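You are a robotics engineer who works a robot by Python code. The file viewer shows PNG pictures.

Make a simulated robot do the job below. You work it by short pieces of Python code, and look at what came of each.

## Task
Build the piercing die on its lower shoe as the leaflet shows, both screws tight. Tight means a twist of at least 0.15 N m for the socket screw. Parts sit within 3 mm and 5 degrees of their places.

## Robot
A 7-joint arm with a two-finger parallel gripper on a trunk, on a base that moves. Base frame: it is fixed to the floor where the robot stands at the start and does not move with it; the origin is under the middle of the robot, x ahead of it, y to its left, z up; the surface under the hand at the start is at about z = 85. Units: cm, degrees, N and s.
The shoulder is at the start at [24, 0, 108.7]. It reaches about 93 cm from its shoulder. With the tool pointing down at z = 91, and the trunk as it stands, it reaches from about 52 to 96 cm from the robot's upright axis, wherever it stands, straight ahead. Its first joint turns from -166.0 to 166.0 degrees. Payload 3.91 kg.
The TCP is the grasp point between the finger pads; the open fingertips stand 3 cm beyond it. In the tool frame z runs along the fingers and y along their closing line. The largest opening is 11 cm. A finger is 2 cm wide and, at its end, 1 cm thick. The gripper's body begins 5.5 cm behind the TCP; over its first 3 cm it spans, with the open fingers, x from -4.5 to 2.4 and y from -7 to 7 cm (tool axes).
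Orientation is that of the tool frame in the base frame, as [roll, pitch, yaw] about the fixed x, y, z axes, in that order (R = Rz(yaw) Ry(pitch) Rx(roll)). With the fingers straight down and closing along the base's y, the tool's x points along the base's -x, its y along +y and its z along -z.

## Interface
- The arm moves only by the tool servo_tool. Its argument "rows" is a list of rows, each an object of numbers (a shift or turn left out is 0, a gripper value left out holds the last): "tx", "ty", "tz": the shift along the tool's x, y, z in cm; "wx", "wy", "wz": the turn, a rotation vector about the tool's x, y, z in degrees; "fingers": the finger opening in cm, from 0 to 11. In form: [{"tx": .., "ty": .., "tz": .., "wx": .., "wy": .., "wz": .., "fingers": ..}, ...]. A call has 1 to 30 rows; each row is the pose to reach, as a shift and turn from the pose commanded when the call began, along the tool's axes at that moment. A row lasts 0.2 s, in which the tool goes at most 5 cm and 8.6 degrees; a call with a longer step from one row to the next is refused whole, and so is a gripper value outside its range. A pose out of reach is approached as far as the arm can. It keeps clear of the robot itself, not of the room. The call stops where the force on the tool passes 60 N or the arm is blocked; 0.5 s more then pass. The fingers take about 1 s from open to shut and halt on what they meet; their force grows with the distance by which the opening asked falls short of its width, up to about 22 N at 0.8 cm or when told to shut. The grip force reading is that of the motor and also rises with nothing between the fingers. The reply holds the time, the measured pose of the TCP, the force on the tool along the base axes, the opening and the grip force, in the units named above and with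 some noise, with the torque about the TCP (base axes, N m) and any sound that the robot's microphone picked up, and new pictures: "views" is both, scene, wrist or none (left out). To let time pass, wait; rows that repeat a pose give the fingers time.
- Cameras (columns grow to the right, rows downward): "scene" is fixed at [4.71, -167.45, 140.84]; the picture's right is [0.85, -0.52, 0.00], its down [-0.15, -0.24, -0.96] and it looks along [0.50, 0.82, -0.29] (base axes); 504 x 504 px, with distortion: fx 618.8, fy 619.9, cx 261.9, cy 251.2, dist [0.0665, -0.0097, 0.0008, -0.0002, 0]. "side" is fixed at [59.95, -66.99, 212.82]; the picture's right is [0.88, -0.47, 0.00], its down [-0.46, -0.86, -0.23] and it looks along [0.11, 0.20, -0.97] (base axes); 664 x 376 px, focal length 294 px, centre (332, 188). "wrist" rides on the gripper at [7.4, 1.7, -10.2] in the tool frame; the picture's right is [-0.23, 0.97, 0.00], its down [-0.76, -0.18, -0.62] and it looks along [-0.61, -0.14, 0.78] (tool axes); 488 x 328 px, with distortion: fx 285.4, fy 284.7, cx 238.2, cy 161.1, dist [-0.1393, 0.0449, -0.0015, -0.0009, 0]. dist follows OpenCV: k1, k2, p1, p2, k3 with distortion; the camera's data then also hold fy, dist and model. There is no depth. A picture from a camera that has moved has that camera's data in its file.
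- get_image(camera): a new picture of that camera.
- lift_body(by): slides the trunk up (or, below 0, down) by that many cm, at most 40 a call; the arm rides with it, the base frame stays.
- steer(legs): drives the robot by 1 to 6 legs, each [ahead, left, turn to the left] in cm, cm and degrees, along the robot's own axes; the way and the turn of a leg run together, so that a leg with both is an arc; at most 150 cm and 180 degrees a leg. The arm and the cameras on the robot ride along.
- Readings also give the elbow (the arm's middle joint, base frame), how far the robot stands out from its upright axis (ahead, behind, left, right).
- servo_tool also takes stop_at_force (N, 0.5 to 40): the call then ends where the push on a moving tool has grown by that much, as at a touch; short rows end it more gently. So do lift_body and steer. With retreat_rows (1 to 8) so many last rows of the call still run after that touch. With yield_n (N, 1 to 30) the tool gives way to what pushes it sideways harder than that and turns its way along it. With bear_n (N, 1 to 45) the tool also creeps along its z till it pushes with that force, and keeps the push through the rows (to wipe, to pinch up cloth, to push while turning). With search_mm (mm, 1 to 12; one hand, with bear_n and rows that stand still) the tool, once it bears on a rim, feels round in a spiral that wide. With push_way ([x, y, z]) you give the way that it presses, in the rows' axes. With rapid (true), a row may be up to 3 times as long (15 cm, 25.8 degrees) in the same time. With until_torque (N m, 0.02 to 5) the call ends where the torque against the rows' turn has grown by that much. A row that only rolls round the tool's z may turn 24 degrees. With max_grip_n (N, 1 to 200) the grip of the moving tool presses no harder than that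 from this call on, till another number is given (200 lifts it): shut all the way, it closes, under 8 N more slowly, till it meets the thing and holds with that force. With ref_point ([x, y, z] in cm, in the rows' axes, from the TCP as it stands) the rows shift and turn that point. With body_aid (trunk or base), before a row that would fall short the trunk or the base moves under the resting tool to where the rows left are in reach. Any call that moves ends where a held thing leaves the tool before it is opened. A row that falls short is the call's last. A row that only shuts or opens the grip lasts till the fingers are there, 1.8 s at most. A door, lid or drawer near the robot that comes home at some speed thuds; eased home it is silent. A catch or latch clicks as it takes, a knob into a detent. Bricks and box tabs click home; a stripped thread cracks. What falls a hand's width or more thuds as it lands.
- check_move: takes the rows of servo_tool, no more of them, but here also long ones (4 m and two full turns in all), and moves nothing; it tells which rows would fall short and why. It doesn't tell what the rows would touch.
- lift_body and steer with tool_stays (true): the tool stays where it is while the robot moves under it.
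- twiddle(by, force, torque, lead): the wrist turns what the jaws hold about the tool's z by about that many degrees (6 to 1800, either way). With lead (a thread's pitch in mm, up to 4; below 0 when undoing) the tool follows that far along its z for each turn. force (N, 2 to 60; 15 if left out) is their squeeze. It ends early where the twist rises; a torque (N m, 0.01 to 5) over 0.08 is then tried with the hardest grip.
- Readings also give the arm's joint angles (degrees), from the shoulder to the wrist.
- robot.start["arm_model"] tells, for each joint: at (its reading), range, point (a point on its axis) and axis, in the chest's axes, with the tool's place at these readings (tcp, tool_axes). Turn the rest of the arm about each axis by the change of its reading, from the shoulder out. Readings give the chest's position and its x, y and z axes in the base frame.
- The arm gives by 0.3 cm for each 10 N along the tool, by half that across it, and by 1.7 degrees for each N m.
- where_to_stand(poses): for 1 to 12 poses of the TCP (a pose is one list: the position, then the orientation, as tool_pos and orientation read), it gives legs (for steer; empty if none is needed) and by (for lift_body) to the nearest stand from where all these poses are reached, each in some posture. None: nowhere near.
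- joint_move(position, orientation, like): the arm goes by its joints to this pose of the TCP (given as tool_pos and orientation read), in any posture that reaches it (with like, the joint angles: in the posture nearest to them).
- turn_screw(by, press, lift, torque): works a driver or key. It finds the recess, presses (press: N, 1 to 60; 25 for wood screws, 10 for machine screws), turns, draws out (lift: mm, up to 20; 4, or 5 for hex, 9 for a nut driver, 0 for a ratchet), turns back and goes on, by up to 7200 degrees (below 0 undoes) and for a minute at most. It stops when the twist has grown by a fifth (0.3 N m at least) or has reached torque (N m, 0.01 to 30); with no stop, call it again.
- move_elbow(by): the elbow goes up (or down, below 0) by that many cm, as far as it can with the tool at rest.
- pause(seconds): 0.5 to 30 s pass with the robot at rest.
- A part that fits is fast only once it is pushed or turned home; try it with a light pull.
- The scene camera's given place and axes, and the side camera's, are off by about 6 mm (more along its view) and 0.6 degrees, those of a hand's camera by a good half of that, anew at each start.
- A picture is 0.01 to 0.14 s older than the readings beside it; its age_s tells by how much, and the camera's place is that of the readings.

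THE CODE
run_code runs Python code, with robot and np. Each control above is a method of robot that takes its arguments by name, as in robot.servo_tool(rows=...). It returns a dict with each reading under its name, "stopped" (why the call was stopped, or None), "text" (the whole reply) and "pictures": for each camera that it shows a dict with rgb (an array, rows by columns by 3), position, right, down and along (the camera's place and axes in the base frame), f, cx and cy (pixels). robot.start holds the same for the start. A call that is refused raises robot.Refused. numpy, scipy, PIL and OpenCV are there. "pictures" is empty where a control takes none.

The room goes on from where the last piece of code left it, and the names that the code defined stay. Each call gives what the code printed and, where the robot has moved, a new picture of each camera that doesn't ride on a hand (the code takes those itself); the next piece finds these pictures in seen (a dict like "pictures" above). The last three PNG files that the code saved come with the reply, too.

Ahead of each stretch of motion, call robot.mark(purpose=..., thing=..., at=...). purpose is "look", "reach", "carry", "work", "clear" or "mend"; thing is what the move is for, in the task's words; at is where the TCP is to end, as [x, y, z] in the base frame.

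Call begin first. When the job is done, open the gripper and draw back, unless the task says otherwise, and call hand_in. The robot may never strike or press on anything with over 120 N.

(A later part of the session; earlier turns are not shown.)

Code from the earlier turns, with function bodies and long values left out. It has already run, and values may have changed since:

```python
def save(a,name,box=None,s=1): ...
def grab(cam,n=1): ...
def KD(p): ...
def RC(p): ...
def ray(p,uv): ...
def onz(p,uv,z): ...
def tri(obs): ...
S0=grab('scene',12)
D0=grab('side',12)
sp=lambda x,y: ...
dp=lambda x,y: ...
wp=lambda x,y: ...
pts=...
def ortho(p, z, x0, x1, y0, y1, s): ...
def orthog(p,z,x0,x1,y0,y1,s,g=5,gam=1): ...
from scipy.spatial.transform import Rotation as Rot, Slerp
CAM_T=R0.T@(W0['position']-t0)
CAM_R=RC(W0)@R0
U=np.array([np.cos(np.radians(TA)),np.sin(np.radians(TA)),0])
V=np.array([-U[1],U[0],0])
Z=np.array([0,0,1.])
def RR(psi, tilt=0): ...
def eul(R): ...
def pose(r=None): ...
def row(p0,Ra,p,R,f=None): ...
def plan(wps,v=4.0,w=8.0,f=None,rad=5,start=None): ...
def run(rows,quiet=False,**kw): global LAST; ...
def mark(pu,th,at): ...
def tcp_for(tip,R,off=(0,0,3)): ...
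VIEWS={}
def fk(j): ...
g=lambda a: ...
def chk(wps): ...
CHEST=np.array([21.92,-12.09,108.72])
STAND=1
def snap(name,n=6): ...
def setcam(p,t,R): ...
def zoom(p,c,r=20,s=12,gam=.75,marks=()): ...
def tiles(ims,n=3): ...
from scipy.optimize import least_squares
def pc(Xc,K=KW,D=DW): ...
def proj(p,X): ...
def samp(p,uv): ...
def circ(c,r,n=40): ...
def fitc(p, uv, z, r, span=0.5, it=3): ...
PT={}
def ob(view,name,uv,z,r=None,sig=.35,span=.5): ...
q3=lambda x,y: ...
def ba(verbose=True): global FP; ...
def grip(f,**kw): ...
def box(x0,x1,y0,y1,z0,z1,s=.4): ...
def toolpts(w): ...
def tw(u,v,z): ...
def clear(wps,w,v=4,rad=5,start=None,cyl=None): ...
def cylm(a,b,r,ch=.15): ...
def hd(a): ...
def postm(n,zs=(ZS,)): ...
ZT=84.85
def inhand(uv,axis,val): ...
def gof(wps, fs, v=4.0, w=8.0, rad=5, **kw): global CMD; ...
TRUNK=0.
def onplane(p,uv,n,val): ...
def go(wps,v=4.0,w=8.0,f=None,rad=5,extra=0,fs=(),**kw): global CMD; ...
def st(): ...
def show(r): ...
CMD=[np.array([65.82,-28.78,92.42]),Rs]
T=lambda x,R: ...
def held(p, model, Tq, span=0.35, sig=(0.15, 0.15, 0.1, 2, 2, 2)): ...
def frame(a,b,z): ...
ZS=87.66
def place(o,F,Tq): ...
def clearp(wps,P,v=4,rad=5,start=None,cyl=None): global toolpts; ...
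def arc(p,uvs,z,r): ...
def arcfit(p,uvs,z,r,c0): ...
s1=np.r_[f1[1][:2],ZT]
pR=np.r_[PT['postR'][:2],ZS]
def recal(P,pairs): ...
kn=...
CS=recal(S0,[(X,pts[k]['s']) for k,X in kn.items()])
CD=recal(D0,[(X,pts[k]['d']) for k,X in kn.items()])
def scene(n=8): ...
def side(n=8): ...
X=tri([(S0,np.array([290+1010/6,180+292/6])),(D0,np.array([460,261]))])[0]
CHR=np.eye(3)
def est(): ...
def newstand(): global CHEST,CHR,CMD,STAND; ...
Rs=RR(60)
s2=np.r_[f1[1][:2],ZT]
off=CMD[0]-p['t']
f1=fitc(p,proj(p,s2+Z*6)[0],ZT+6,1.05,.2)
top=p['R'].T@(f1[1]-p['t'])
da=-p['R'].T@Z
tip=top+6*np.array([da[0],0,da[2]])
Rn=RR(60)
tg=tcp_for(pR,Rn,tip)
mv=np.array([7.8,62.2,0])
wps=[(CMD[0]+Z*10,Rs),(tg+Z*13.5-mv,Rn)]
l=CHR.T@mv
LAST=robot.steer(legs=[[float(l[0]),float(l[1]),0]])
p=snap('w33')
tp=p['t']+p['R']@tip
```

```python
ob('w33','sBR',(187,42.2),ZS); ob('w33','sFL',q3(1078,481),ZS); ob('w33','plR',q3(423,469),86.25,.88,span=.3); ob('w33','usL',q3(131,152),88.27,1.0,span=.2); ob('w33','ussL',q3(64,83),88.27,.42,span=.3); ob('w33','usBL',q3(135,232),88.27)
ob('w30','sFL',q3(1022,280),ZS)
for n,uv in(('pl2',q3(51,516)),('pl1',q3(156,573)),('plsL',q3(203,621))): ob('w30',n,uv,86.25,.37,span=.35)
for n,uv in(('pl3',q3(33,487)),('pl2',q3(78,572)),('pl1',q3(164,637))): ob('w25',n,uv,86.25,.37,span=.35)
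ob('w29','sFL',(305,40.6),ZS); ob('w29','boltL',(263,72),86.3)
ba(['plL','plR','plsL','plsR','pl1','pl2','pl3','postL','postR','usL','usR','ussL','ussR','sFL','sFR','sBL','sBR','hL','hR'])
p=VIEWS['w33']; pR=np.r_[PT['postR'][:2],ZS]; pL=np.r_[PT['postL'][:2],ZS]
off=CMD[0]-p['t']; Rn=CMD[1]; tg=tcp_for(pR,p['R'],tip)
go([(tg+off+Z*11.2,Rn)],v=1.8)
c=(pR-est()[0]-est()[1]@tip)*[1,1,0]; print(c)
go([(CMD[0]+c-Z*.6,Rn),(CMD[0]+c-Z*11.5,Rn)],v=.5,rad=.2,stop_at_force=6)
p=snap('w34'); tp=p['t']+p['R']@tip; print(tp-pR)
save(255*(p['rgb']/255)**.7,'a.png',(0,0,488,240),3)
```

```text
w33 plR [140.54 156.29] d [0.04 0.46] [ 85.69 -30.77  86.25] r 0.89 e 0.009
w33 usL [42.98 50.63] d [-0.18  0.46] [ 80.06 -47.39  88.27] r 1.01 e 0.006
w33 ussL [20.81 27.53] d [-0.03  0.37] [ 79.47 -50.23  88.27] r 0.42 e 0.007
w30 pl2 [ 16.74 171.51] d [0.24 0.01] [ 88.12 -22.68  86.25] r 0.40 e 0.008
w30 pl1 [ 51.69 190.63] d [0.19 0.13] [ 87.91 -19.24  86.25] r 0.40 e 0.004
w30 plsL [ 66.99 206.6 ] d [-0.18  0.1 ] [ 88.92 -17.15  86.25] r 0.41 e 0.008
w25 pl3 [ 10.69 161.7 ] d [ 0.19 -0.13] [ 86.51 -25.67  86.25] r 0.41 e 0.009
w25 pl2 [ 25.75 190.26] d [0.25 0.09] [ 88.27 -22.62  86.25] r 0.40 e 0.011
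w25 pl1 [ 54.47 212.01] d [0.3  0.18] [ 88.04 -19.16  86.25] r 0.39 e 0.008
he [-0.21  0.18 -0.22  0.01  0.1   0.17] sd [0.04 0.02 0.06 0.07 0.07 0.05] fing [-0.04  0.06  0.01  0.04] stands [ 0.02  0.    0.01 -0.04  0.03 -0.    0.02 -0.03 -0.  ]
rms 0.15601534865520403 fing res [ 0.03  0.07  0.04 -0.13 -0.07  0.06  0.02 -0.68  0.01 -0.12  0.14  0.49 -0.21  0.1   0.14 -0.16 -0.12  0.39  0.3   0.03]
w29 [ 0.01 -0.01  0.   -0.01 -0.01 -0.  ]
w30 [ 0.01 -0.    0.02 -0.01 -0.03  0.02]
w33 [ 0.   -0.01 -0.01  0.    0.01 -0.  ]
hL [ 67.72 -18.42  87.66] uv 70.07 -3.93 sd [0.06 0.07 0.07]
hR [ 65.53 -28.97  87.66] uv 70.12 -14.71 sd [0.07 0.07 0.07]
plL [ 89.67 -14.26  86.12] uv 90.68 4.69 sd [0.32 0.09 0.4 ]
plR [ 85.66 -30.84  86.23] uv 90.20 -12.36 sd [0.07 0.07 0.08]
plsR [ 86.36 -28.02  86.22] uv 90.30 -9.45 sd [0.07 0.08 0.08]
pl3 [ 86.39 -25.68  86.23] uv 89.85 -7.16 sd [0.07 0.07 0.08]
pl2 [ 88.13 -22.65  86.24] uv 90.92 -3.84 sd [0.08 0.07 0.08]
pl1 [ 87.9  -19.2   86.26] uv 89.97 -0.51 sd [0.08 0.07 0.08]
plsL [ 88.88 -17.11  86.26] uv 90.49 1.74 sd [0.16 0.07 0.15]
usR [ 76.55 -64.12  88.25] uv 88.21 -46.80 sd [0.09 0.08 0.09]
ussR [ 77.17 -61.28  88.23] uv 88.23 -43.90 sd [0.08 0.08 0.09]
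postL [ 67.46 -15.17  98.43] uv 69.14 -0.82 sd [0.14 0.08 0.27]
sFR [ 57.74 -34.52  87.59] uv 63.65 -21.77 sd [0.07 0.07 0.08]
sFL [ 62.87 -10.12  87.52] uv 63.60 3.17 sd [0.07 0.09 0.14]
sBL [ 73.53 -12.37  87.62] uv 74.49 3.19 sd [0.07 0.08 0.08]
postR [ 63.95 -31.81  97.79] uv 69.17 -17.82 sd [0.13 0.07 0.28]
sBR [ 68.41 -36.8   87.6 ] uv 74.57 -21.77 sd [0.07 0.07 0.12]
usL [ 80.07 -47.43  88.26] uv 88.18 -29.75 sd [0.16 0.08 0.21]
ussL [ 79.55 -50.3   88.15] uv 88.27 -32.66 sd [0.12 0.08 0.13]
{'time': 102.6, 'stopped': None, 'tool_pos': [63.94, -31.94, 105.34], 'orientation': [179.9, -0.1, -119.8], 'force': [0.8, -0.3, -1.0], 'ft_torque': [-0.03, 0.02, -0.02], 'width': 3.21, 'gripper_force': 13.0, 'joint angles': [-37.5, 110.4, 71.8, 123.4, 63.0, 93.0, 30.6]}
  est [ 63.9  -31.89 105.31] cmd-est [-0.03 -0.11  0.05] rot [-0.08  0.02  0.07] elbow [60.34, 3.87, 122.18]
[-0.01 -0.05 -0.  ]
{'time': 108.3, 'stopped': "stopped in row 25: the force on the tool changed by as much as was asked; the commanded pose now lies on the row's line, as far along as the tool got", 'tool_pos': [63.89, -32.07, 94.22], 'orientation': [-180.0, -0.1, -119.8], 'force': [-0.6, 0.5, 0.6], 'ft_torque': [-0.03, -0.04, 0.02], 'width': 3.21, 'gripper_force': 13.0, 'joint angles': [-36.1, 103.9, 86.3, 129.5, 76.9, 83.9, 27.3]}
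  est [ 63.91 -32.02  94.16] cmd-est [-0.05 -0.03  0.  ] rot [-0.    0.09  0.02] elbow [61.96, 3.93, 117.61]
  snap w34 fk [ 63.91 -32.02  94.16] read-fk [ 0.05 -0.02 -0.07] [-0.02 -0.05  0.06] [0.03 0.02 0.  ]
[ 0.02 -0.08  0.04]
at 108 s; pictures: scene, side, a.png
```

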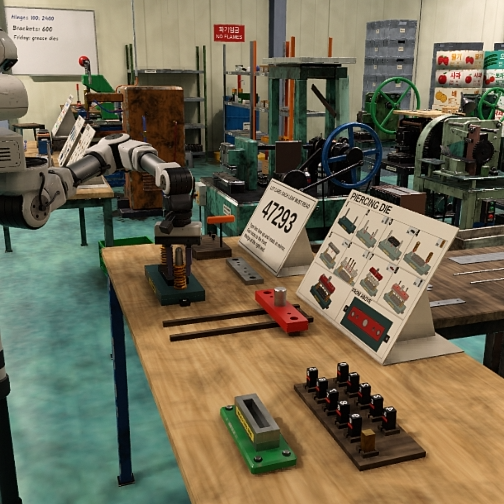

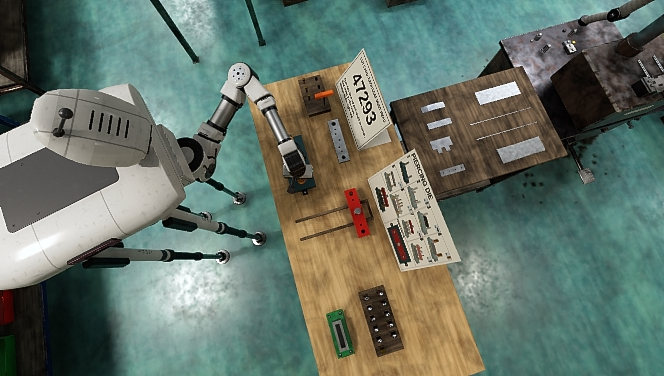

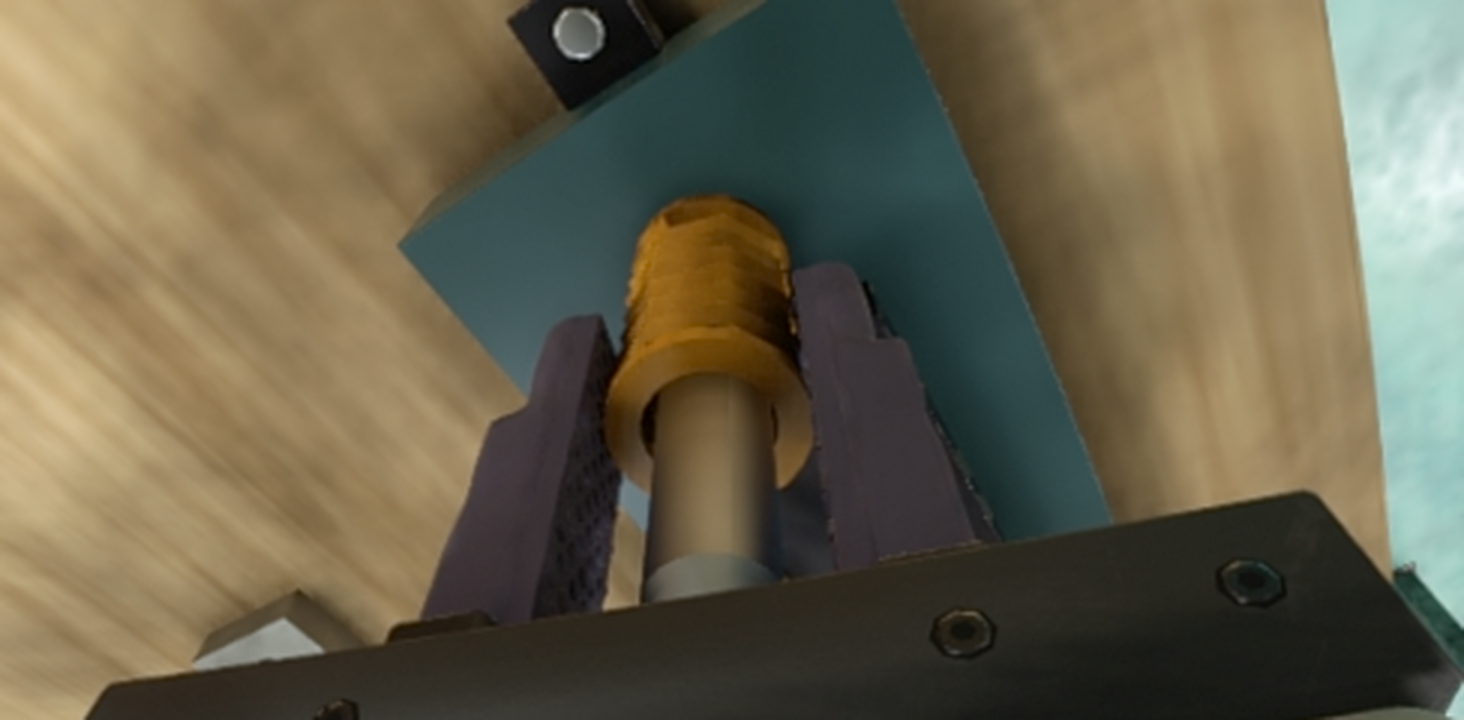

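```python
ob('w34','sBR',q3(398,245),ZS); ob('w34','boltR',q3(579,33),86.3)
mark('clear','spring',CMD[0]+Z*10)
grip(5.5,max_grip_n=200)
Rp=RR(76.9); pl=tw(90.4,-3.85,ZT); off=np.array([0,-.1,.05])
wps=[(CMD[0]+Z*12,RR(63)),(pl+Z*15.5-V*7+off,Rp)]
chk(wps+[(pl+Z*3.25,Rp)])
if clear(wps,5.5,3.5,4)>1:
    mark('reach','punch plate',pl+Z*3.25)
    go(wps,v=3.5,rad=4,fs=[(.4,7.5)])
    p=snap('w35')
    save(255*(p['rgb']/255)**.8,'b.png',(0,0,488,240),3)
    for n,r_ in(('plR',.88),('plL',.98),('plsR',.39),('plsL',.39),('pl1',.39),('pl2',.39),('pl3',.39)): ob('w35',n,proj(p,PT[n])[0],86.25,r_,span=.35)
    ba(['plL','plR','plsL','plsR','pl1','pl2','pl3'])
```

```text
{'time': 109.0, 'stopped': None, 'tool_pos': [63.89, -32.07, 94.22], 'orientation': [-180.0, -0.1, -119.8], 'force': [-1.1, -0.4, 0.4], 'ft_torque': [0.0, 0.01, -0.03], 'width': 5.52, 'gripper_force': 0.1, 'joint angles': [-36.1, 103.9, 86.3, 129.5, 76.9, 83.9, 27.3]}
   ['mean force: [0.15, 0.46, -0.05]']
  est [ 63.91 -32.02  94.16] cmd-est [-0.05 -0.03  0.  ] rot [-0.    0.09  0.02] elbow [61.96, 3.93, 117.61]
every row is in reach
clear {('f', 'postR'): 1.91, ('b', 'postR'): 2.13}
{'time': 111.9, 'stopped': None, 'tool_pos': [86.19, -29.47, 100.21], 'orientation': [179.9, 0.0, -103.3], 'force': [0.9, 0.0, 0.7], 'ft_torque': [0.01, -0.01, 0.0], 'width': 7.49, 'gripper_force': 0.1, 'joint angles': [-27.6, 104.7, 88.1, 85.7, 75.5, 92.9, 45.1]}
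  est [ 86.21 -29.39 100.19] cmd-est [-0.04 -0.12  0.21] rot [-0.   -0.01  0.17] elbow [64.41, -0.88, 117.78]
  snap w35 fk [ 86.21 -29.39 100.19] read-fk [-0.11 -0.13  0.09] [-0.02 -0.08  0.02] [-0.02 -0.03 -0.08]
w35 plR [233.59  32.88] d [-1.53  0.73] [ 85.8  -30.85  86.25] r 0.92 e 0.007
w35 plL [268.31 181.93] d [-0.1   0.36] [ 89.67 -14.33  86.25] r 0.99 e 0.010
w35 plsR [241.38  65.81] d [-1.2   0.34] [ 86.46 -28.05  86.25] r 0.41 e 0.004
w35 plsL [263.99 163.12] d [-1.24  0.16] [ 89.01 -17.14  86.25] r 0.40 e 0.004
w35 pl1 [264.97 145.79] d [-1.07 -0.03] [ 88.   -19.25  86.25] r 0.39 e 0.004
w35 pl2 [249.21 120.85] d [-0.92 -0.08] [ 88.21 -22.71  86.25] r 0.40 e 0.008
w35 pl3 [252.18  88.19] d [-1.2   0.27] [ 86.5  -25.72  86.25] r 0.41 e 0.004
he [-0.21  0.18 -0.22  0.01  0.11  0.17] sd [0.04 0.02 0.05 0.07 0.06 0.05] fing [-0.04  0.06  0.01  0.03] stands [ 0.04 -0.01  0.01 -0.02  0.01 -0.01 -0.02 -0.    0.  ]
rms 0.1571832337433096 fing res [ 0.03  0.07  0.05 -0.13 -0.07  0.06  0.02 -0.69  0.01 -0.12  0.14  0.49 -0.22  0.1   0.13 -0.16 -0.13  0.39  0.3   0.03]
w33 [ 0.03 -0.03  0.   -0.02 -0.02 -0.01]
w34 [-0.    0.03 -0.    0.01  0.    0.  ]
w35 [-0.04  0.    0.    0.    0.02 -0.  ]
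plL [ 89.63 -14.28  86.2 ] uv 90.64 4.66 sd [0.08 0.08 0.11]
plR [ 85.73 -30.84  86.2 ] uv 90.26 -12.34 sd [0.06 0.06 0.08]
plsR [ 86.41 -28.03  86.2 ] uv 90.35 -9.45 sd [0.06 0.07 0.08]
pl3 [ 86.44 -25.7   86.22] uv 89.90 -7.17 sd [0.06 0.07 0.07]
pl2 [ 88.17 -22.68  86.22] uv 90.96 -3.85 sd [0.07 0.07 0.07]
pl1 [ 87.95 -19.22  86.24] uv 90.02 -0.52 sd [0.07 0.07 0.08]
plsL [ 88.96 -17.13  86.22] uv 90.57 1.74 sd [0.07 0.07 0.08]
at 112 s; pictures: scene, side, b.png
```

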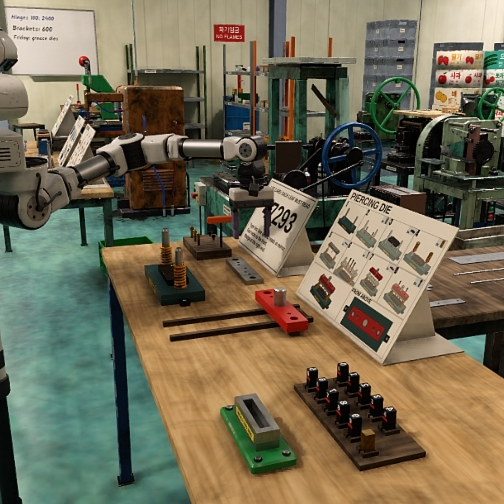

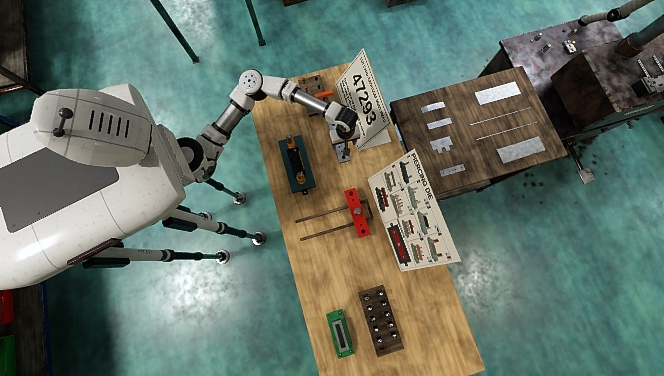

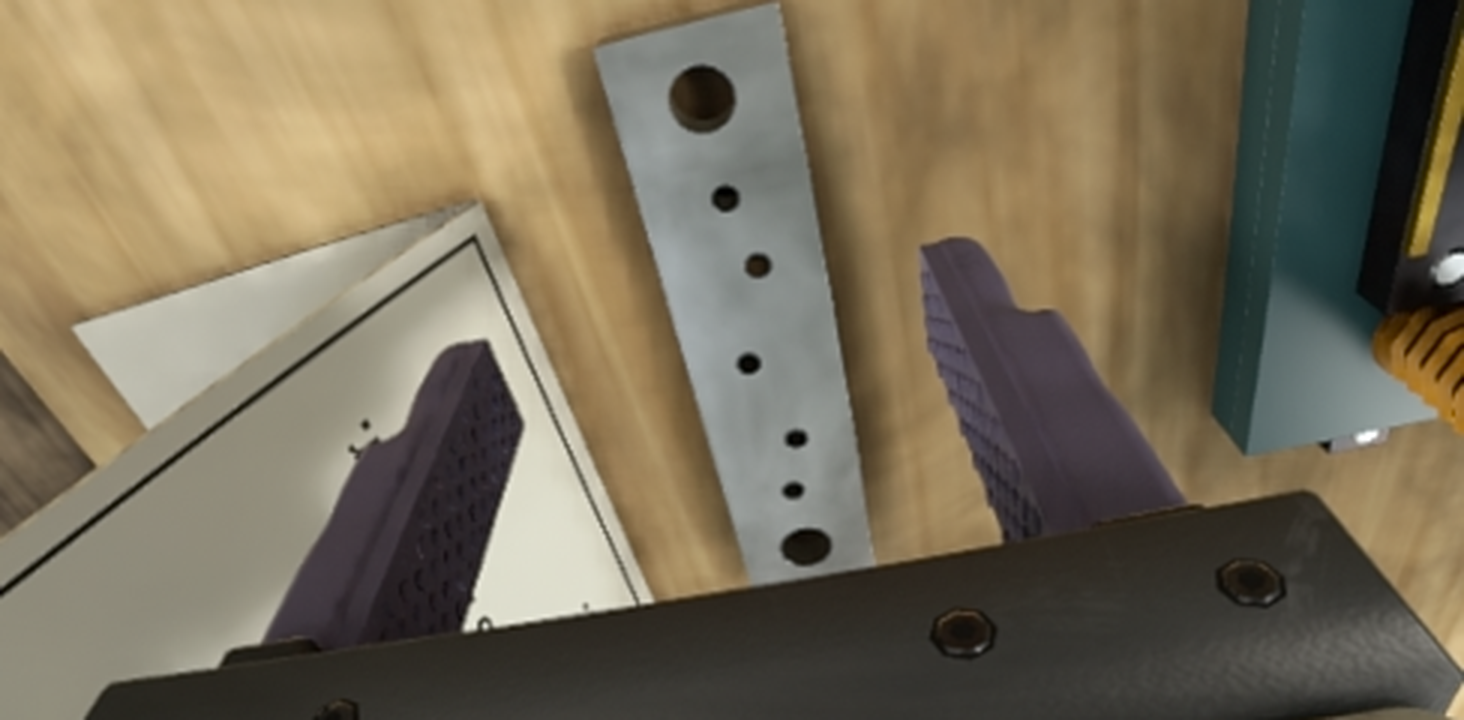

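```python
ZP=86.22; ZT=84.83
o,Fp=frame(PT['plR'],PT['plL'],ZT)
MP={n:(Fp.T@(np.r_[PT[n][:2],ZP]-o),.4) for n in('plsR','pl3','pl2','pl1')}; print(MP)
p=VIEWS['w35']; off=np.array([0,-.12,.1]); Rp=RR(76.8)
go([(o+Z*6.5+off,Rp),(o+Z*3.25+off,Rp)],v=2.2,rad=2.5,f=7)
grip(0)
p=snap('w36'); Tq=held(p,MP,(p['R'].T@(o-p['t']),p['R'].T@Fp),sig=(.15,.15,.08,.15,.15,1)); print(Tq)
op,Fs=frame(PT['postR'],PT['postL'],ZS+6); Fs=np.c_[hd(78.15),hd(168.15),Z]
tg,Rg=place(op,Fs,Tq); print(tg,eul(Rg)); off=np.array([0,-.1,.03])
wps=[(CMD[0]+Z*17-U*2,Rp),(tg+Z*9+off,Rg),(tg+Z*5.8+off,Rg)]
PB=box(-10.5,10.5,-2.6,2.6,0,1.4)@Tq[1].T+Tq[0]
chk(wps+[(tg,Rg)])
if clearp(wps,PB,3,5)>.8:
    mark('carry','punch plate',tg)
    go(wps,v=2.6,rad=5)
    p=snap('w37'); Tq2=held(p,MP,Tq,sig=(.1,.05,.1,.3,1.5,.3))
    print(place(op,Fs,Tq2)[0]-p['t'],Rot.from_matrix(place(op,Fs,Tq2)[1]@p['R'].T).as_rotvec(degrees=True))
    save(255*(p['rgb']/255)**.7,'b.png',(0,0,488,240),3)
    s=scene(); save(zoom(s,(175,245),40,12,.7),'a.png')
```

```text
{'plsR': (array([-5.61, -0.02,  1.39]), 0.4), 'pl3': (array([-3.34,  0.48,  1.39]), 0.4), 'pl2': (array([-0.  , -0.51,  1.39]), 0.4), 'pl1': (array([3.31, 0.5 , 1.39]), 0.4)}
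{'time': 114.0, 'stopped': None, 'tool_pos': [87.73, -22.6, 88.24], 'orientation': [179.9, 0.0, -103.3], 'force': [0.7, -0.1, 0.4], 'ft_torque': [0.01, 0.01, -0.01], 'width': 7.02, 'gripper_force': 0.1, 'joint angles': [-34.8, 95.8, 96.0, 88.9, 84.0, 84.0, 50.4]}
  est [ 87.72 -22.6   88.2 ] cmd-est [-0.05 -0.08 -0.02] rot [ 0.09 -0.01  0.11] elbow [63.32, 3.89, 112.07]
{'time': 115.6, 'stopped': None, 'tool_pos': [87.76, -22.61, 88.21], 'orientation': [179.8, 0.0, -103.4], 'force': [-0.7, -0.1, -0.2], 'ft_torque': [0.0, -0.1, 0.01], 'width': 4.99, 'gripper_force': 22.0, 'joint angles': [-34.7, 95.8, 96.1, 88.7, 83.9, 84.1, 50.5]}
   ['mean force: [-0.86, 0.19, -0.13]']
  est [ 87.75 -22.58  88.16] cmd-est [-0.07 -0.1   0.02] rot [ 0.02 -0.15  0.14] elbow [63.36, 4.08, 112.12]
  snap w36 fk [ 87.75 -22.58  88.16] read-fk [-0.05 -0.06  0.03] [ 0.01 -0.03  0.05] [-0.05 -0.07 -0.03]
   plsR [202.33   6.56] [-1.49  0.17] r 0.42 e 0.006 True
   pl3 [228.66  57.83] [-1.28  0.21] r 0.41 e 0.004 True
   pl2 [225.77 125.85] [-1.33  0.  ] r 0.42 e 0.004 True
   pl1 [257.58 171.47] [-1.36  0.36] r 0.41 e 0.005 True
  held d [ 0.01 -0.07 -0.01 -0.03 -0.03  0.13] res 0.17248004931393268
(array([ 0.  , -0.  ,  3.32]), array([[-1., -0.,  0.],
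       [-0.,  1.,  0.],
       [-0.,  0., -1.]]))
[ 65.74 -23.51  96.98] [ 179.89   -0.09 -101.8 ]
every row is in reach
clear {('part', 'postL'): 1.09, ('part', 'postR'): 1.65}
{'time': 119.6, 'stopped': None, 'tool_pos': [65.79, -23.49, 102.92], 'orientation': [179.8, 0.1, -101.7], 'force': [-0.2, -0.4, -10.5], 'ft_torque': [-0.02, 0.0, 0.03], 'width': 4.99, 'gripper_force': 22.0, 'joint angles': [-52.8, 110.2, 73.9, 127.8, 64.4, 89.7, 24.4]}
  est [ 65.77 -23.51 102.89] cmd-est [-0.03 -0.09 -0.08] rot [-0.14  0.07 -0.14] elbow [54.58, 10.78, 121.87]
  snap w37 fk [ 65.77 -23.51 102.89] read-fk [ 0.01 -0.05  0.  ] [0.02 0.02 0.03] [ 0.    0.04 -0.07]
   plsR [202.34   6.65] [-0.08  0.12] r 0.42 e 0.008 True
   pl3 [228.7   57.81] [0.15 0.01] r 0.42 e 0.005 True
   pl2 [225.79 125.82] [ 0.05 -0.21] r 0.42 e 0.004 True
   pl1 [257.63 171.46] [0.01 0.11] r 0.41 e 0.004 True
  held d [-0.01  0.    0.02 -0.09 -0.2  -0.04] res 0.1618734720433963
[-0.03  0.01 -5.89] [-0.35  0.02 -0.18]
at 120 s; pictures: scene, side, b.png, a.png
```

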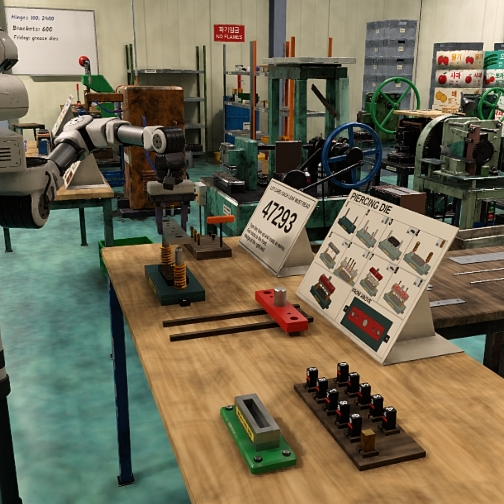

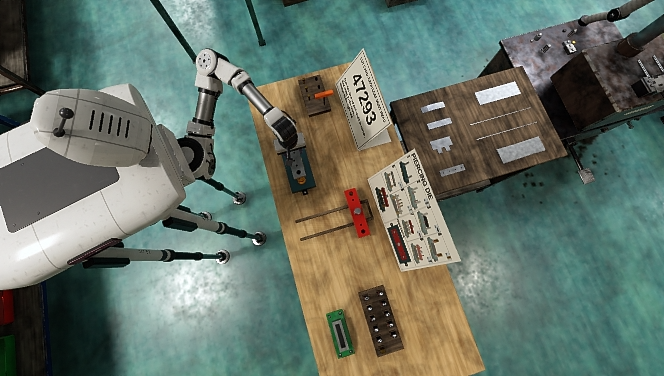

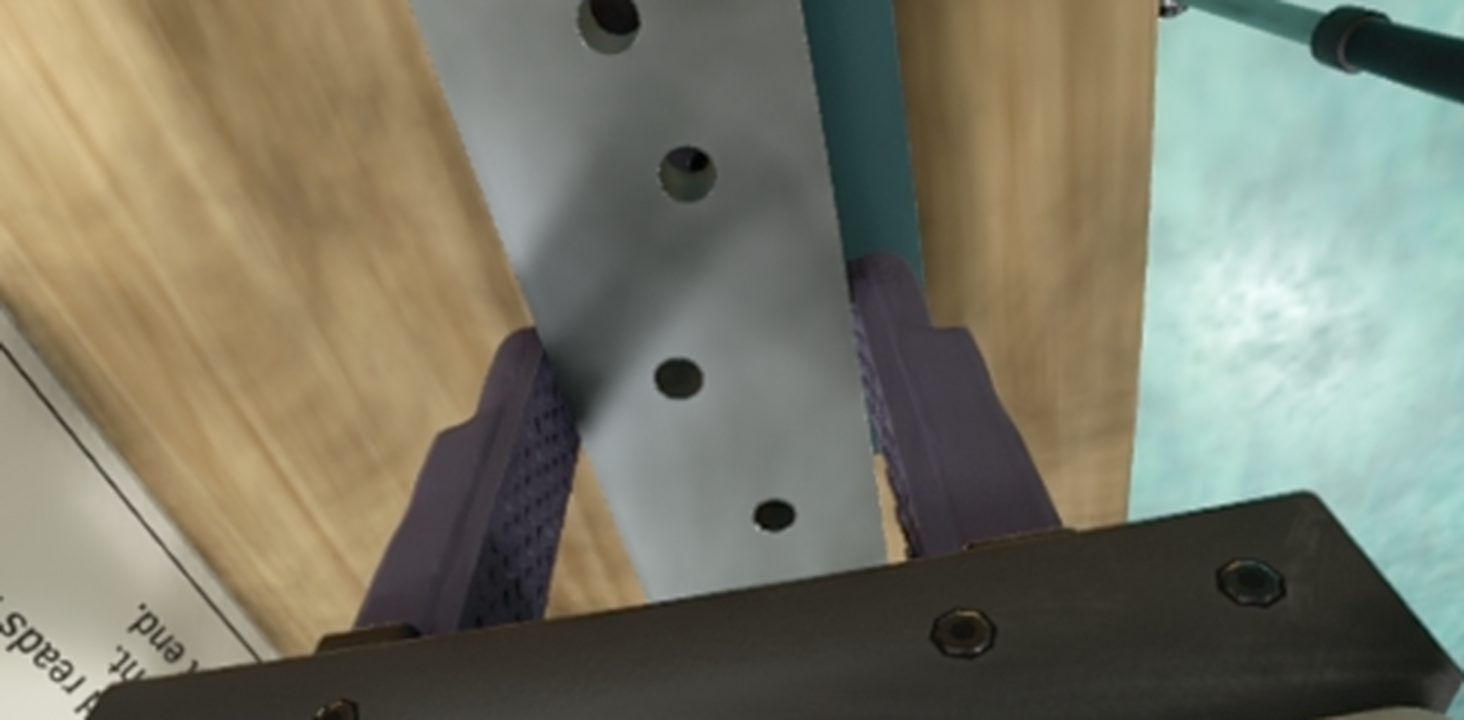

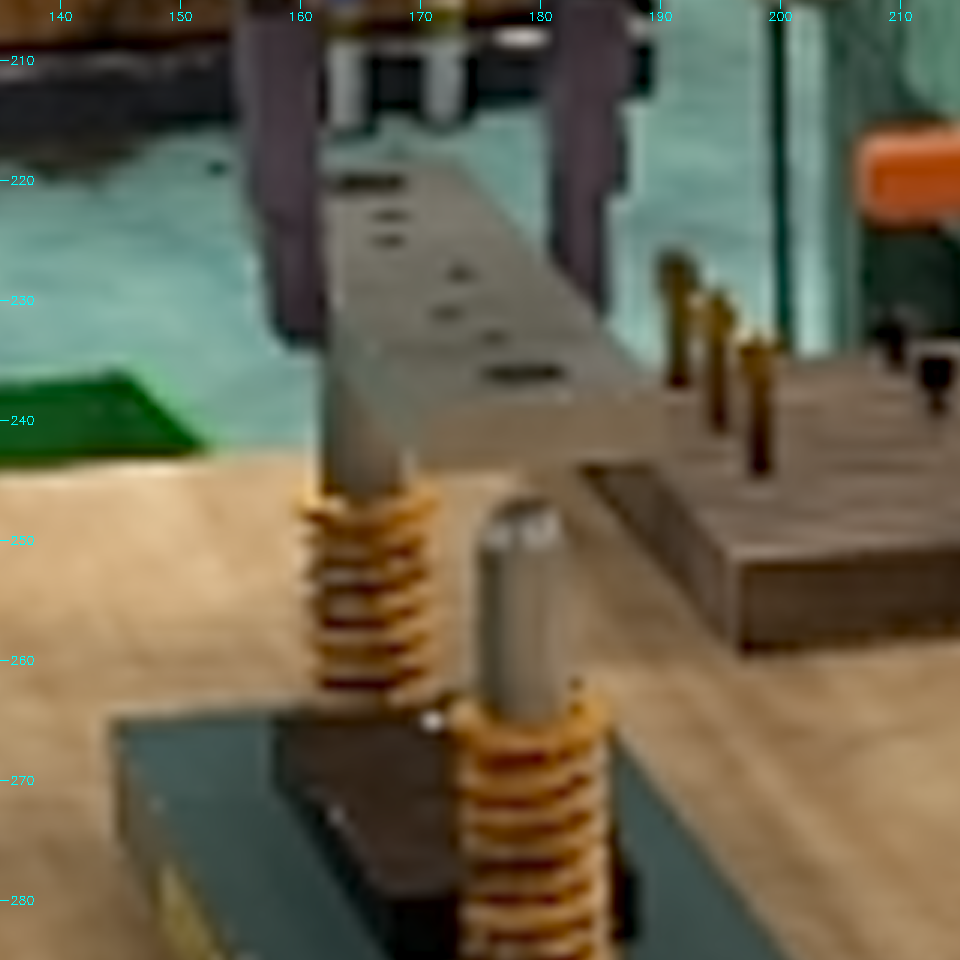

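```python
Rn=Rot.from_rotvec([-.1,0,-.1],degrees=True).as_matrix()@CMD[1]; c=np.array([-.04,0,0])
go([(CMD[0]+c-Z*.7,Rn),(CMD[0]+c-Z*6.5,Rn)],v=.4,rad=.2,stop_at_force=8)
p=snap('w38'); print(p['t']-tg); Tq2=held(p,MP,Tq,sig=(.1,.05,.1,.3,1.5,.3))
save(255*(p['rgb']/255)**.7,'b.png',(0,0,488,240),3)
s=scene(); save(zoom(s,(175,255),40,12,.7),'a.png')
```

```text
{'time': 122.7, 'stopped': "stopped in row 13: the force on the tool changed by as much as was asked; the commanded pose now lies on the row's line, as far along as the tool got", 'tool_pos': [65.69, -23.59, 98.89], 'orientation': [179.9, 0.1, -101.9], 'force': [-1.9, 1.0, -10.3], 'ft_torque': [-0.01, 0.02, -0.01], 'width': 4.99, 'gripper_force': 22.1, 'joint angles': [-52.3, 107.9, 79.2, 130.5, 69.4, 86.5, 23.3]}
  est [ 65.64 -23.53  98.86] cmd-est [ 0.06 -0.07  0.  ] rot [-0.3   0.02  0.05] elbow [55.41, 11.05, 120.21]
  snap w38 fk [ 65.64 -23.53  98.86] read-fk [ 0.04 -0.1  -0.03] [ 0.05 -0.06  0.03] [-0.02 -0.05  0.02]
[-0.1  -0.03  1.88]
   plsR [202.54   6.84] [0.11 0.3 ] r 0.42 e 0.006 True
   pl3 [228.72  57.81] [0.17 0.01] r 0.42 e 0.004 True
   pl2 [225.8  125.77] [ 0.06 -0.25] r 0.41 e 0.003 True
   pl1 [257.56 171.41] [-0.06  0.06] r 0.41 e 0.004 True
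  held d [-0.03 -0.    0.05 -0.07 -0.36 -0.02] res 0.1360623665322862
at 123 s; pictures: scene, side, b.png, a.png
```

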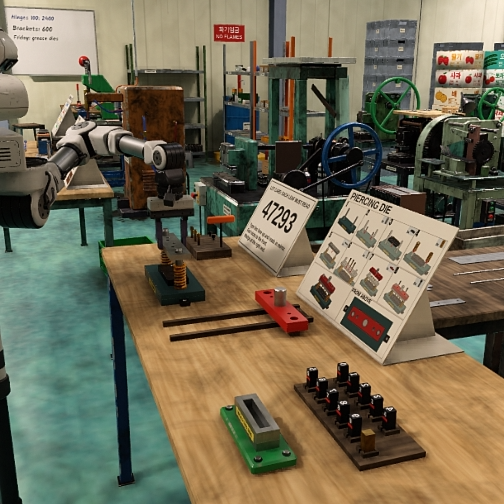

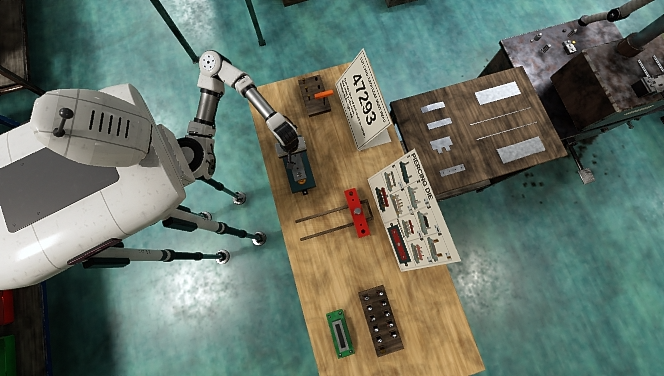

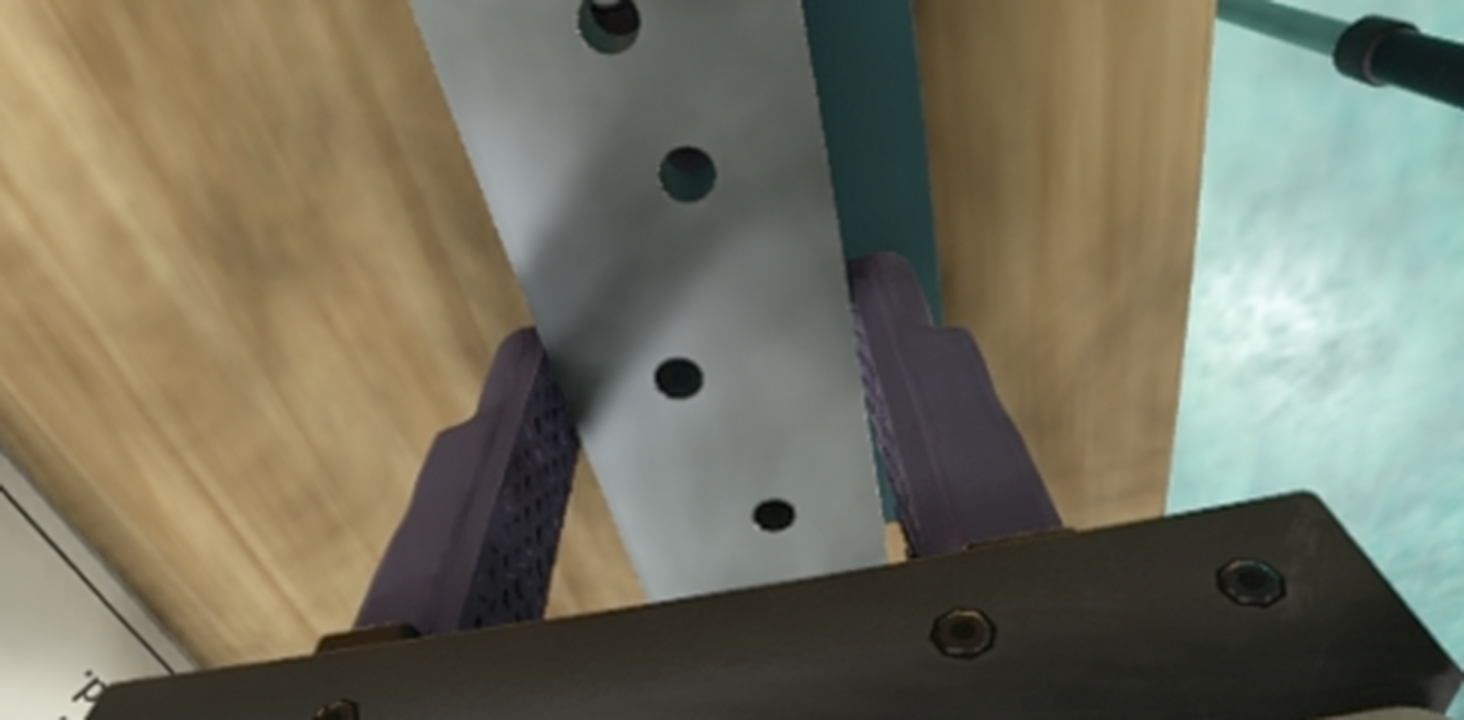

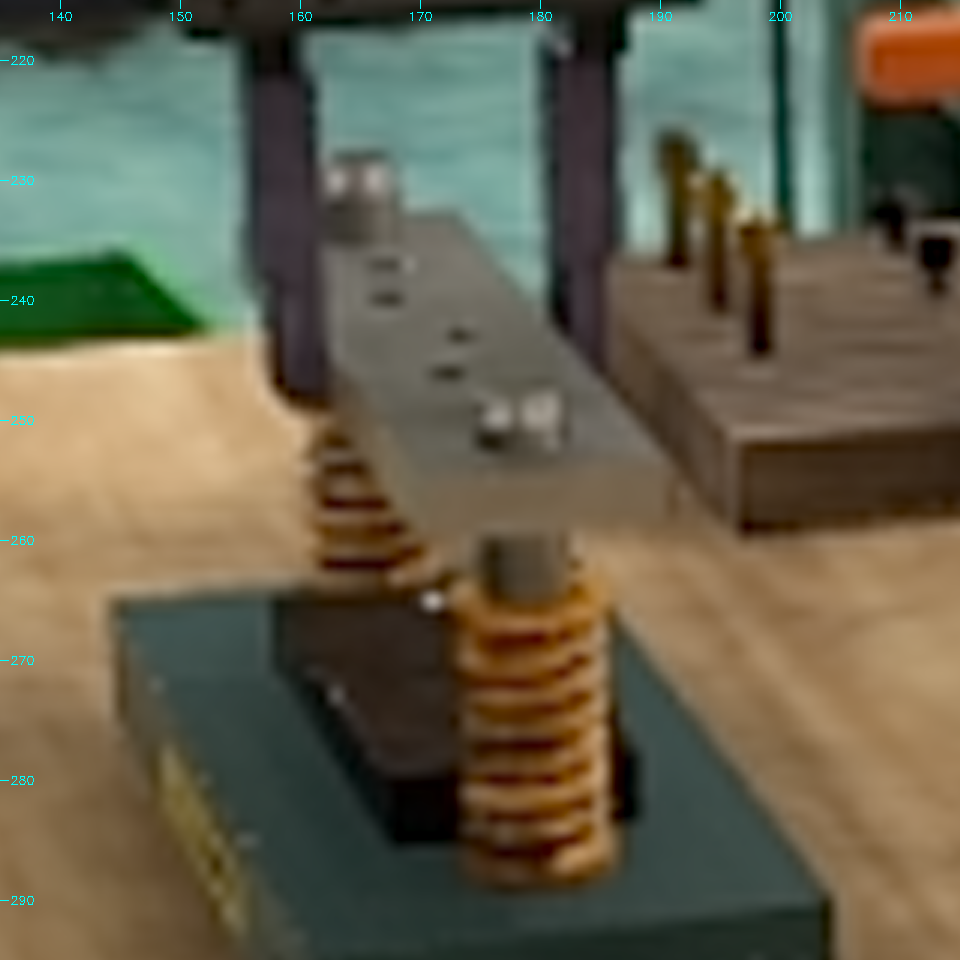

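```python
c=np.array([-.02,.01,0])
go([(CMD[0]+c-Z*2.6,CMD[1])],v=.35,stop_at_force=13)
p=snap('w39'); print(p['t']-tg); Tq2=held(p,MP,Tq,sig=(.1,.05,.1,.3,1.5,.3))
s=scene(); save(zoom(s,(175,255),40,12,.7),'a.png')
```

```text
{'time': 125.0, 'stopped': "stopped in row 9: the force on the tool changed by as much as was asked; the commanded pose now lies on the row's line, as far along as the tool got", 'tool_pos': [65.77, -23.42, 97.03], 'orientation': [-180.0, 0.1, -101.9], 'force': [-0.9, 0.1, -7.9], 'ft_torque': [0.03, -0.01, 0.05], 'width': 4.99, 'gripper_force': 22.1, 'joint angles': [-52.0, 106.9, 81.8, 131.4, 72.0, 84.9, 22.8]}
  est [ 65.71 -23.47  97.02] cmd-est [-0.02 -0.13 -0.  ] rot [-0.23  0.15  0.09] elbow [55.49, 11.04, 119.73]
  snap w39 fk [ 65.71 -23.47  97.02] read-fk [-0.01 -0.16  0.01] [0.06 0.05 0.01] [0.01 0.1  0.13]
[-0.04  0.03  0.04]
   plsR [202.45   6.47] [ 0.02 -0.06] r 0.43 e 0.010 True
   pl3 [228.71  57.89] [0.17 0.08] r 0.41 e 0.004 True
   pl2 [225.82 125.79] [ 0.08 -0.24] r 0.41 e 0.004 True
   pl1 [257.59 171.26] [-0.03 -0.09] r 0.41 e 0.004 True
  held d [ 0.01  0.01  0.   -0.1   0.17  0.03] res 0.1458425692321157
at 125 s; pictures: scene, side, a.png
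```

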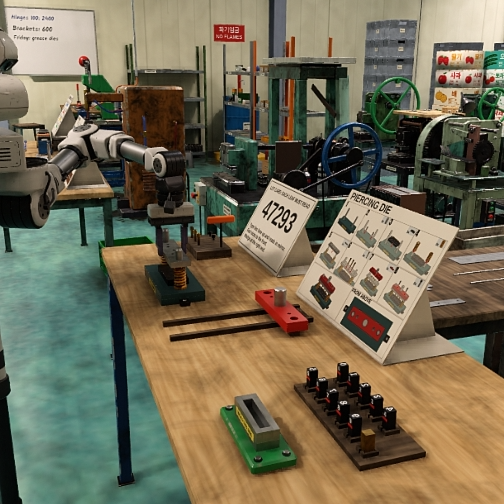

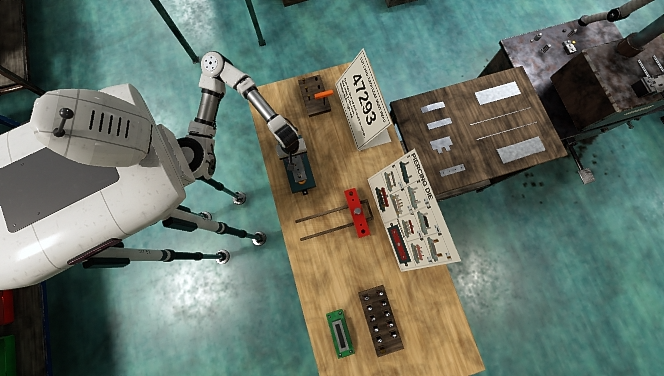

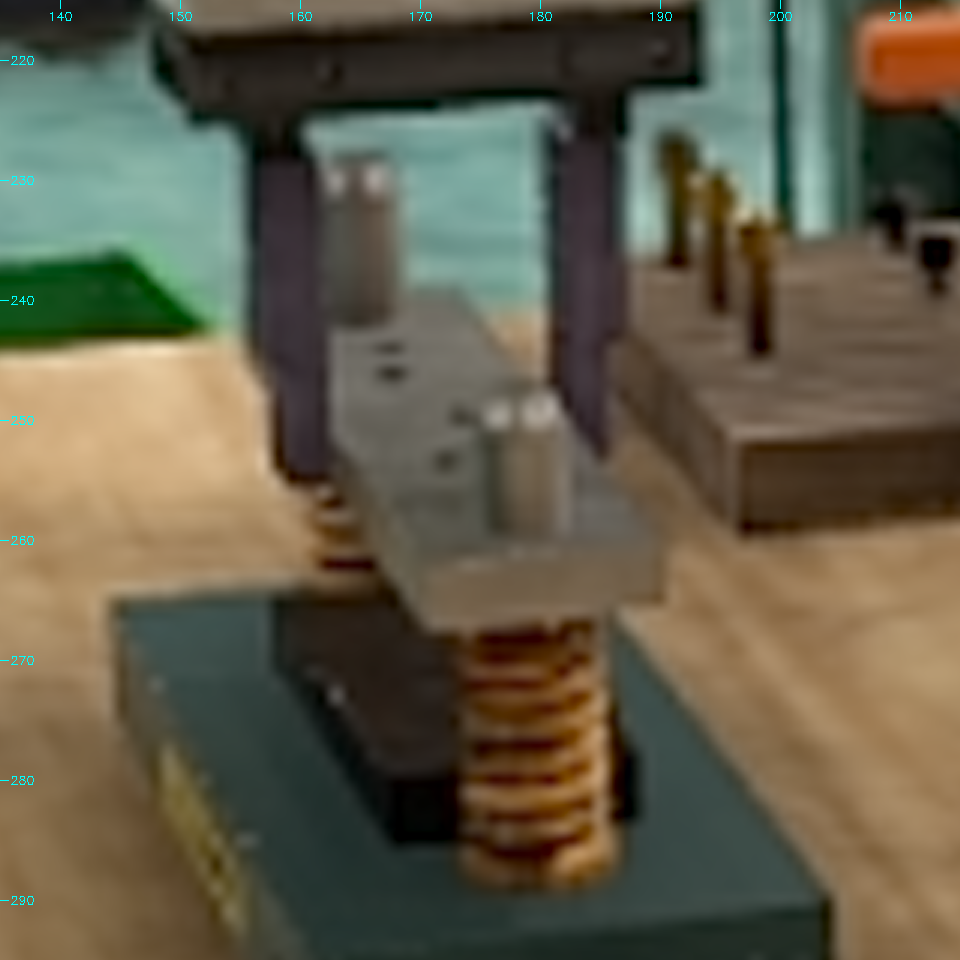

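```python
mark('clear','punch plate',CMD[0]+Z*8)
grip(6.8)
p=snap('w40'); ZP2=ZS+6+1.4
for n in('plsR','pl3','pl2','pl1'):
    X=p['t']+p['R']@(Tq[0]+Tq[1]@MP[n][0]); ob('w40','A'+n,proj(p,X)[0],ZP2,.41,span=.35); print(op+Fs@MP[n][0])
for n,a,b in(('key near',sp(523,121),dp(372,184)),('key far',sp(688,110),dp(465,160)),('keybase',sp(607,283),dp(423,222)),('pu1',sp(472,203),dp(345,184)),('pu2',sp(451,181),dp(332,141)),('pu3',sp(431,161),dp(319,97)),('sc1',sp(561,208),dp(394,132)),('sc2',sp(540,190),dp(382,91))):
    X,e=tri([(S0,a),(D0,b)]); print(n,X,'uv %.2f %.2f'%(X@U,X@V),e)
print(PT['pu2'])
save(zoom(S0,(210,235),30,16,.6),'a.png')
save(np.rot90(zoom(VIEWS['w18'],(40,205),40,12,.6),2),'b.png')
```

```text
{'time': 126.4, 'stopped': None, 'tool_pos': [65.71, -23.39, 96.81], 'orientation': [179.9, 0.1, -101.9], 'force': [0.3, 0.4, 0.0], 'ft_torque': [0.03, 0.02, 0.04], 'width': 6.83, 'gripper_force': 0.0, 'joint angles': [-52.0, 106.8, 82.1, 131.4, 72.2, 84.8, 22.8]}
   ['mean force: [-0.47, 0.15, -1.24]']
  est [ 65.7  -23.43  96.82] cmd-est [-0.01 -0.17  0.2 ] rot [-0.26  0.07  0.05] elbow [55.76, 11.35, 119.59]
  snap w40 fk [ 65.7  -23.43  96.82] read-fk [ 0.11 -0.13  0.13] [ 0.01  0.04 -0.01] [ 0.06 -0.09  0.03]
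w40 AplsR [202.46   6.77] d [0.04 0.24] [ 64.52 -28.93  95.06] r 0.41 e 0.006
[ 64.6  -29.01  95.05]
w40 Apl3 [228.84  58.02] d [0.29 0.22] [ 64.5  -26.63  95.06] r 0.41 e 0.004
[ 64.58 -26.68  95.05]
w40 Apl2 [225.82 126.24] d [0.08 0.21] [ 66.14 -23.61  95.06] r 0.41 e 0.004
[ 66.23 -23.62  95.05]
w40 Apl1 [257.77 171.89] d [0.15 0.54] [ 65.86 -20.18  95.06] r 0.41 e 0.007
[ 65.93 -20.17  95.05]
key near [86.06 -3.09 96.3 ] uv 84.82 14.87 [array([0.1, 0. ]), array([-0.,  0.])]
key far [94.46 -4.96 96.27] uv 93.42 14.78 [array([-0.2,  0. ]), array([0.1, 0. ])]
keybase [90.34 -4.01 87.4 ] uv 89.20 14.86 [array([0.3, 0. ]), array([-0.2,  0. ])]
pu1 [85.    0.85 91.25] uv 82.96 18.50 [array([0.1, 0. ]), array([-0.1,  0. ])]
pu2 [85.95  5.31 91.3 ] uv 82.97 23.06 [array([0.2, 0. ]), array([-0.1,  0. ])]
pu3 [87.01  9.99 91.22] uv 83.03 27.86 [array([0.2, 0. ]), array([-0.1, -0. ])]
sc1 [92.    4.57 89.2 ] uv 89.04 23.60 [array([0.1, 0. ]), array([-0., -0.])]
sc2 [93.05  9.07 89.04] uv 89.13 28.22 [array([0.2, 0. ]), array([-0.1, -0. ])]
[85.98  5.84 91.36]
at 126 s; pictures: scene, side, a.png, b.png
```

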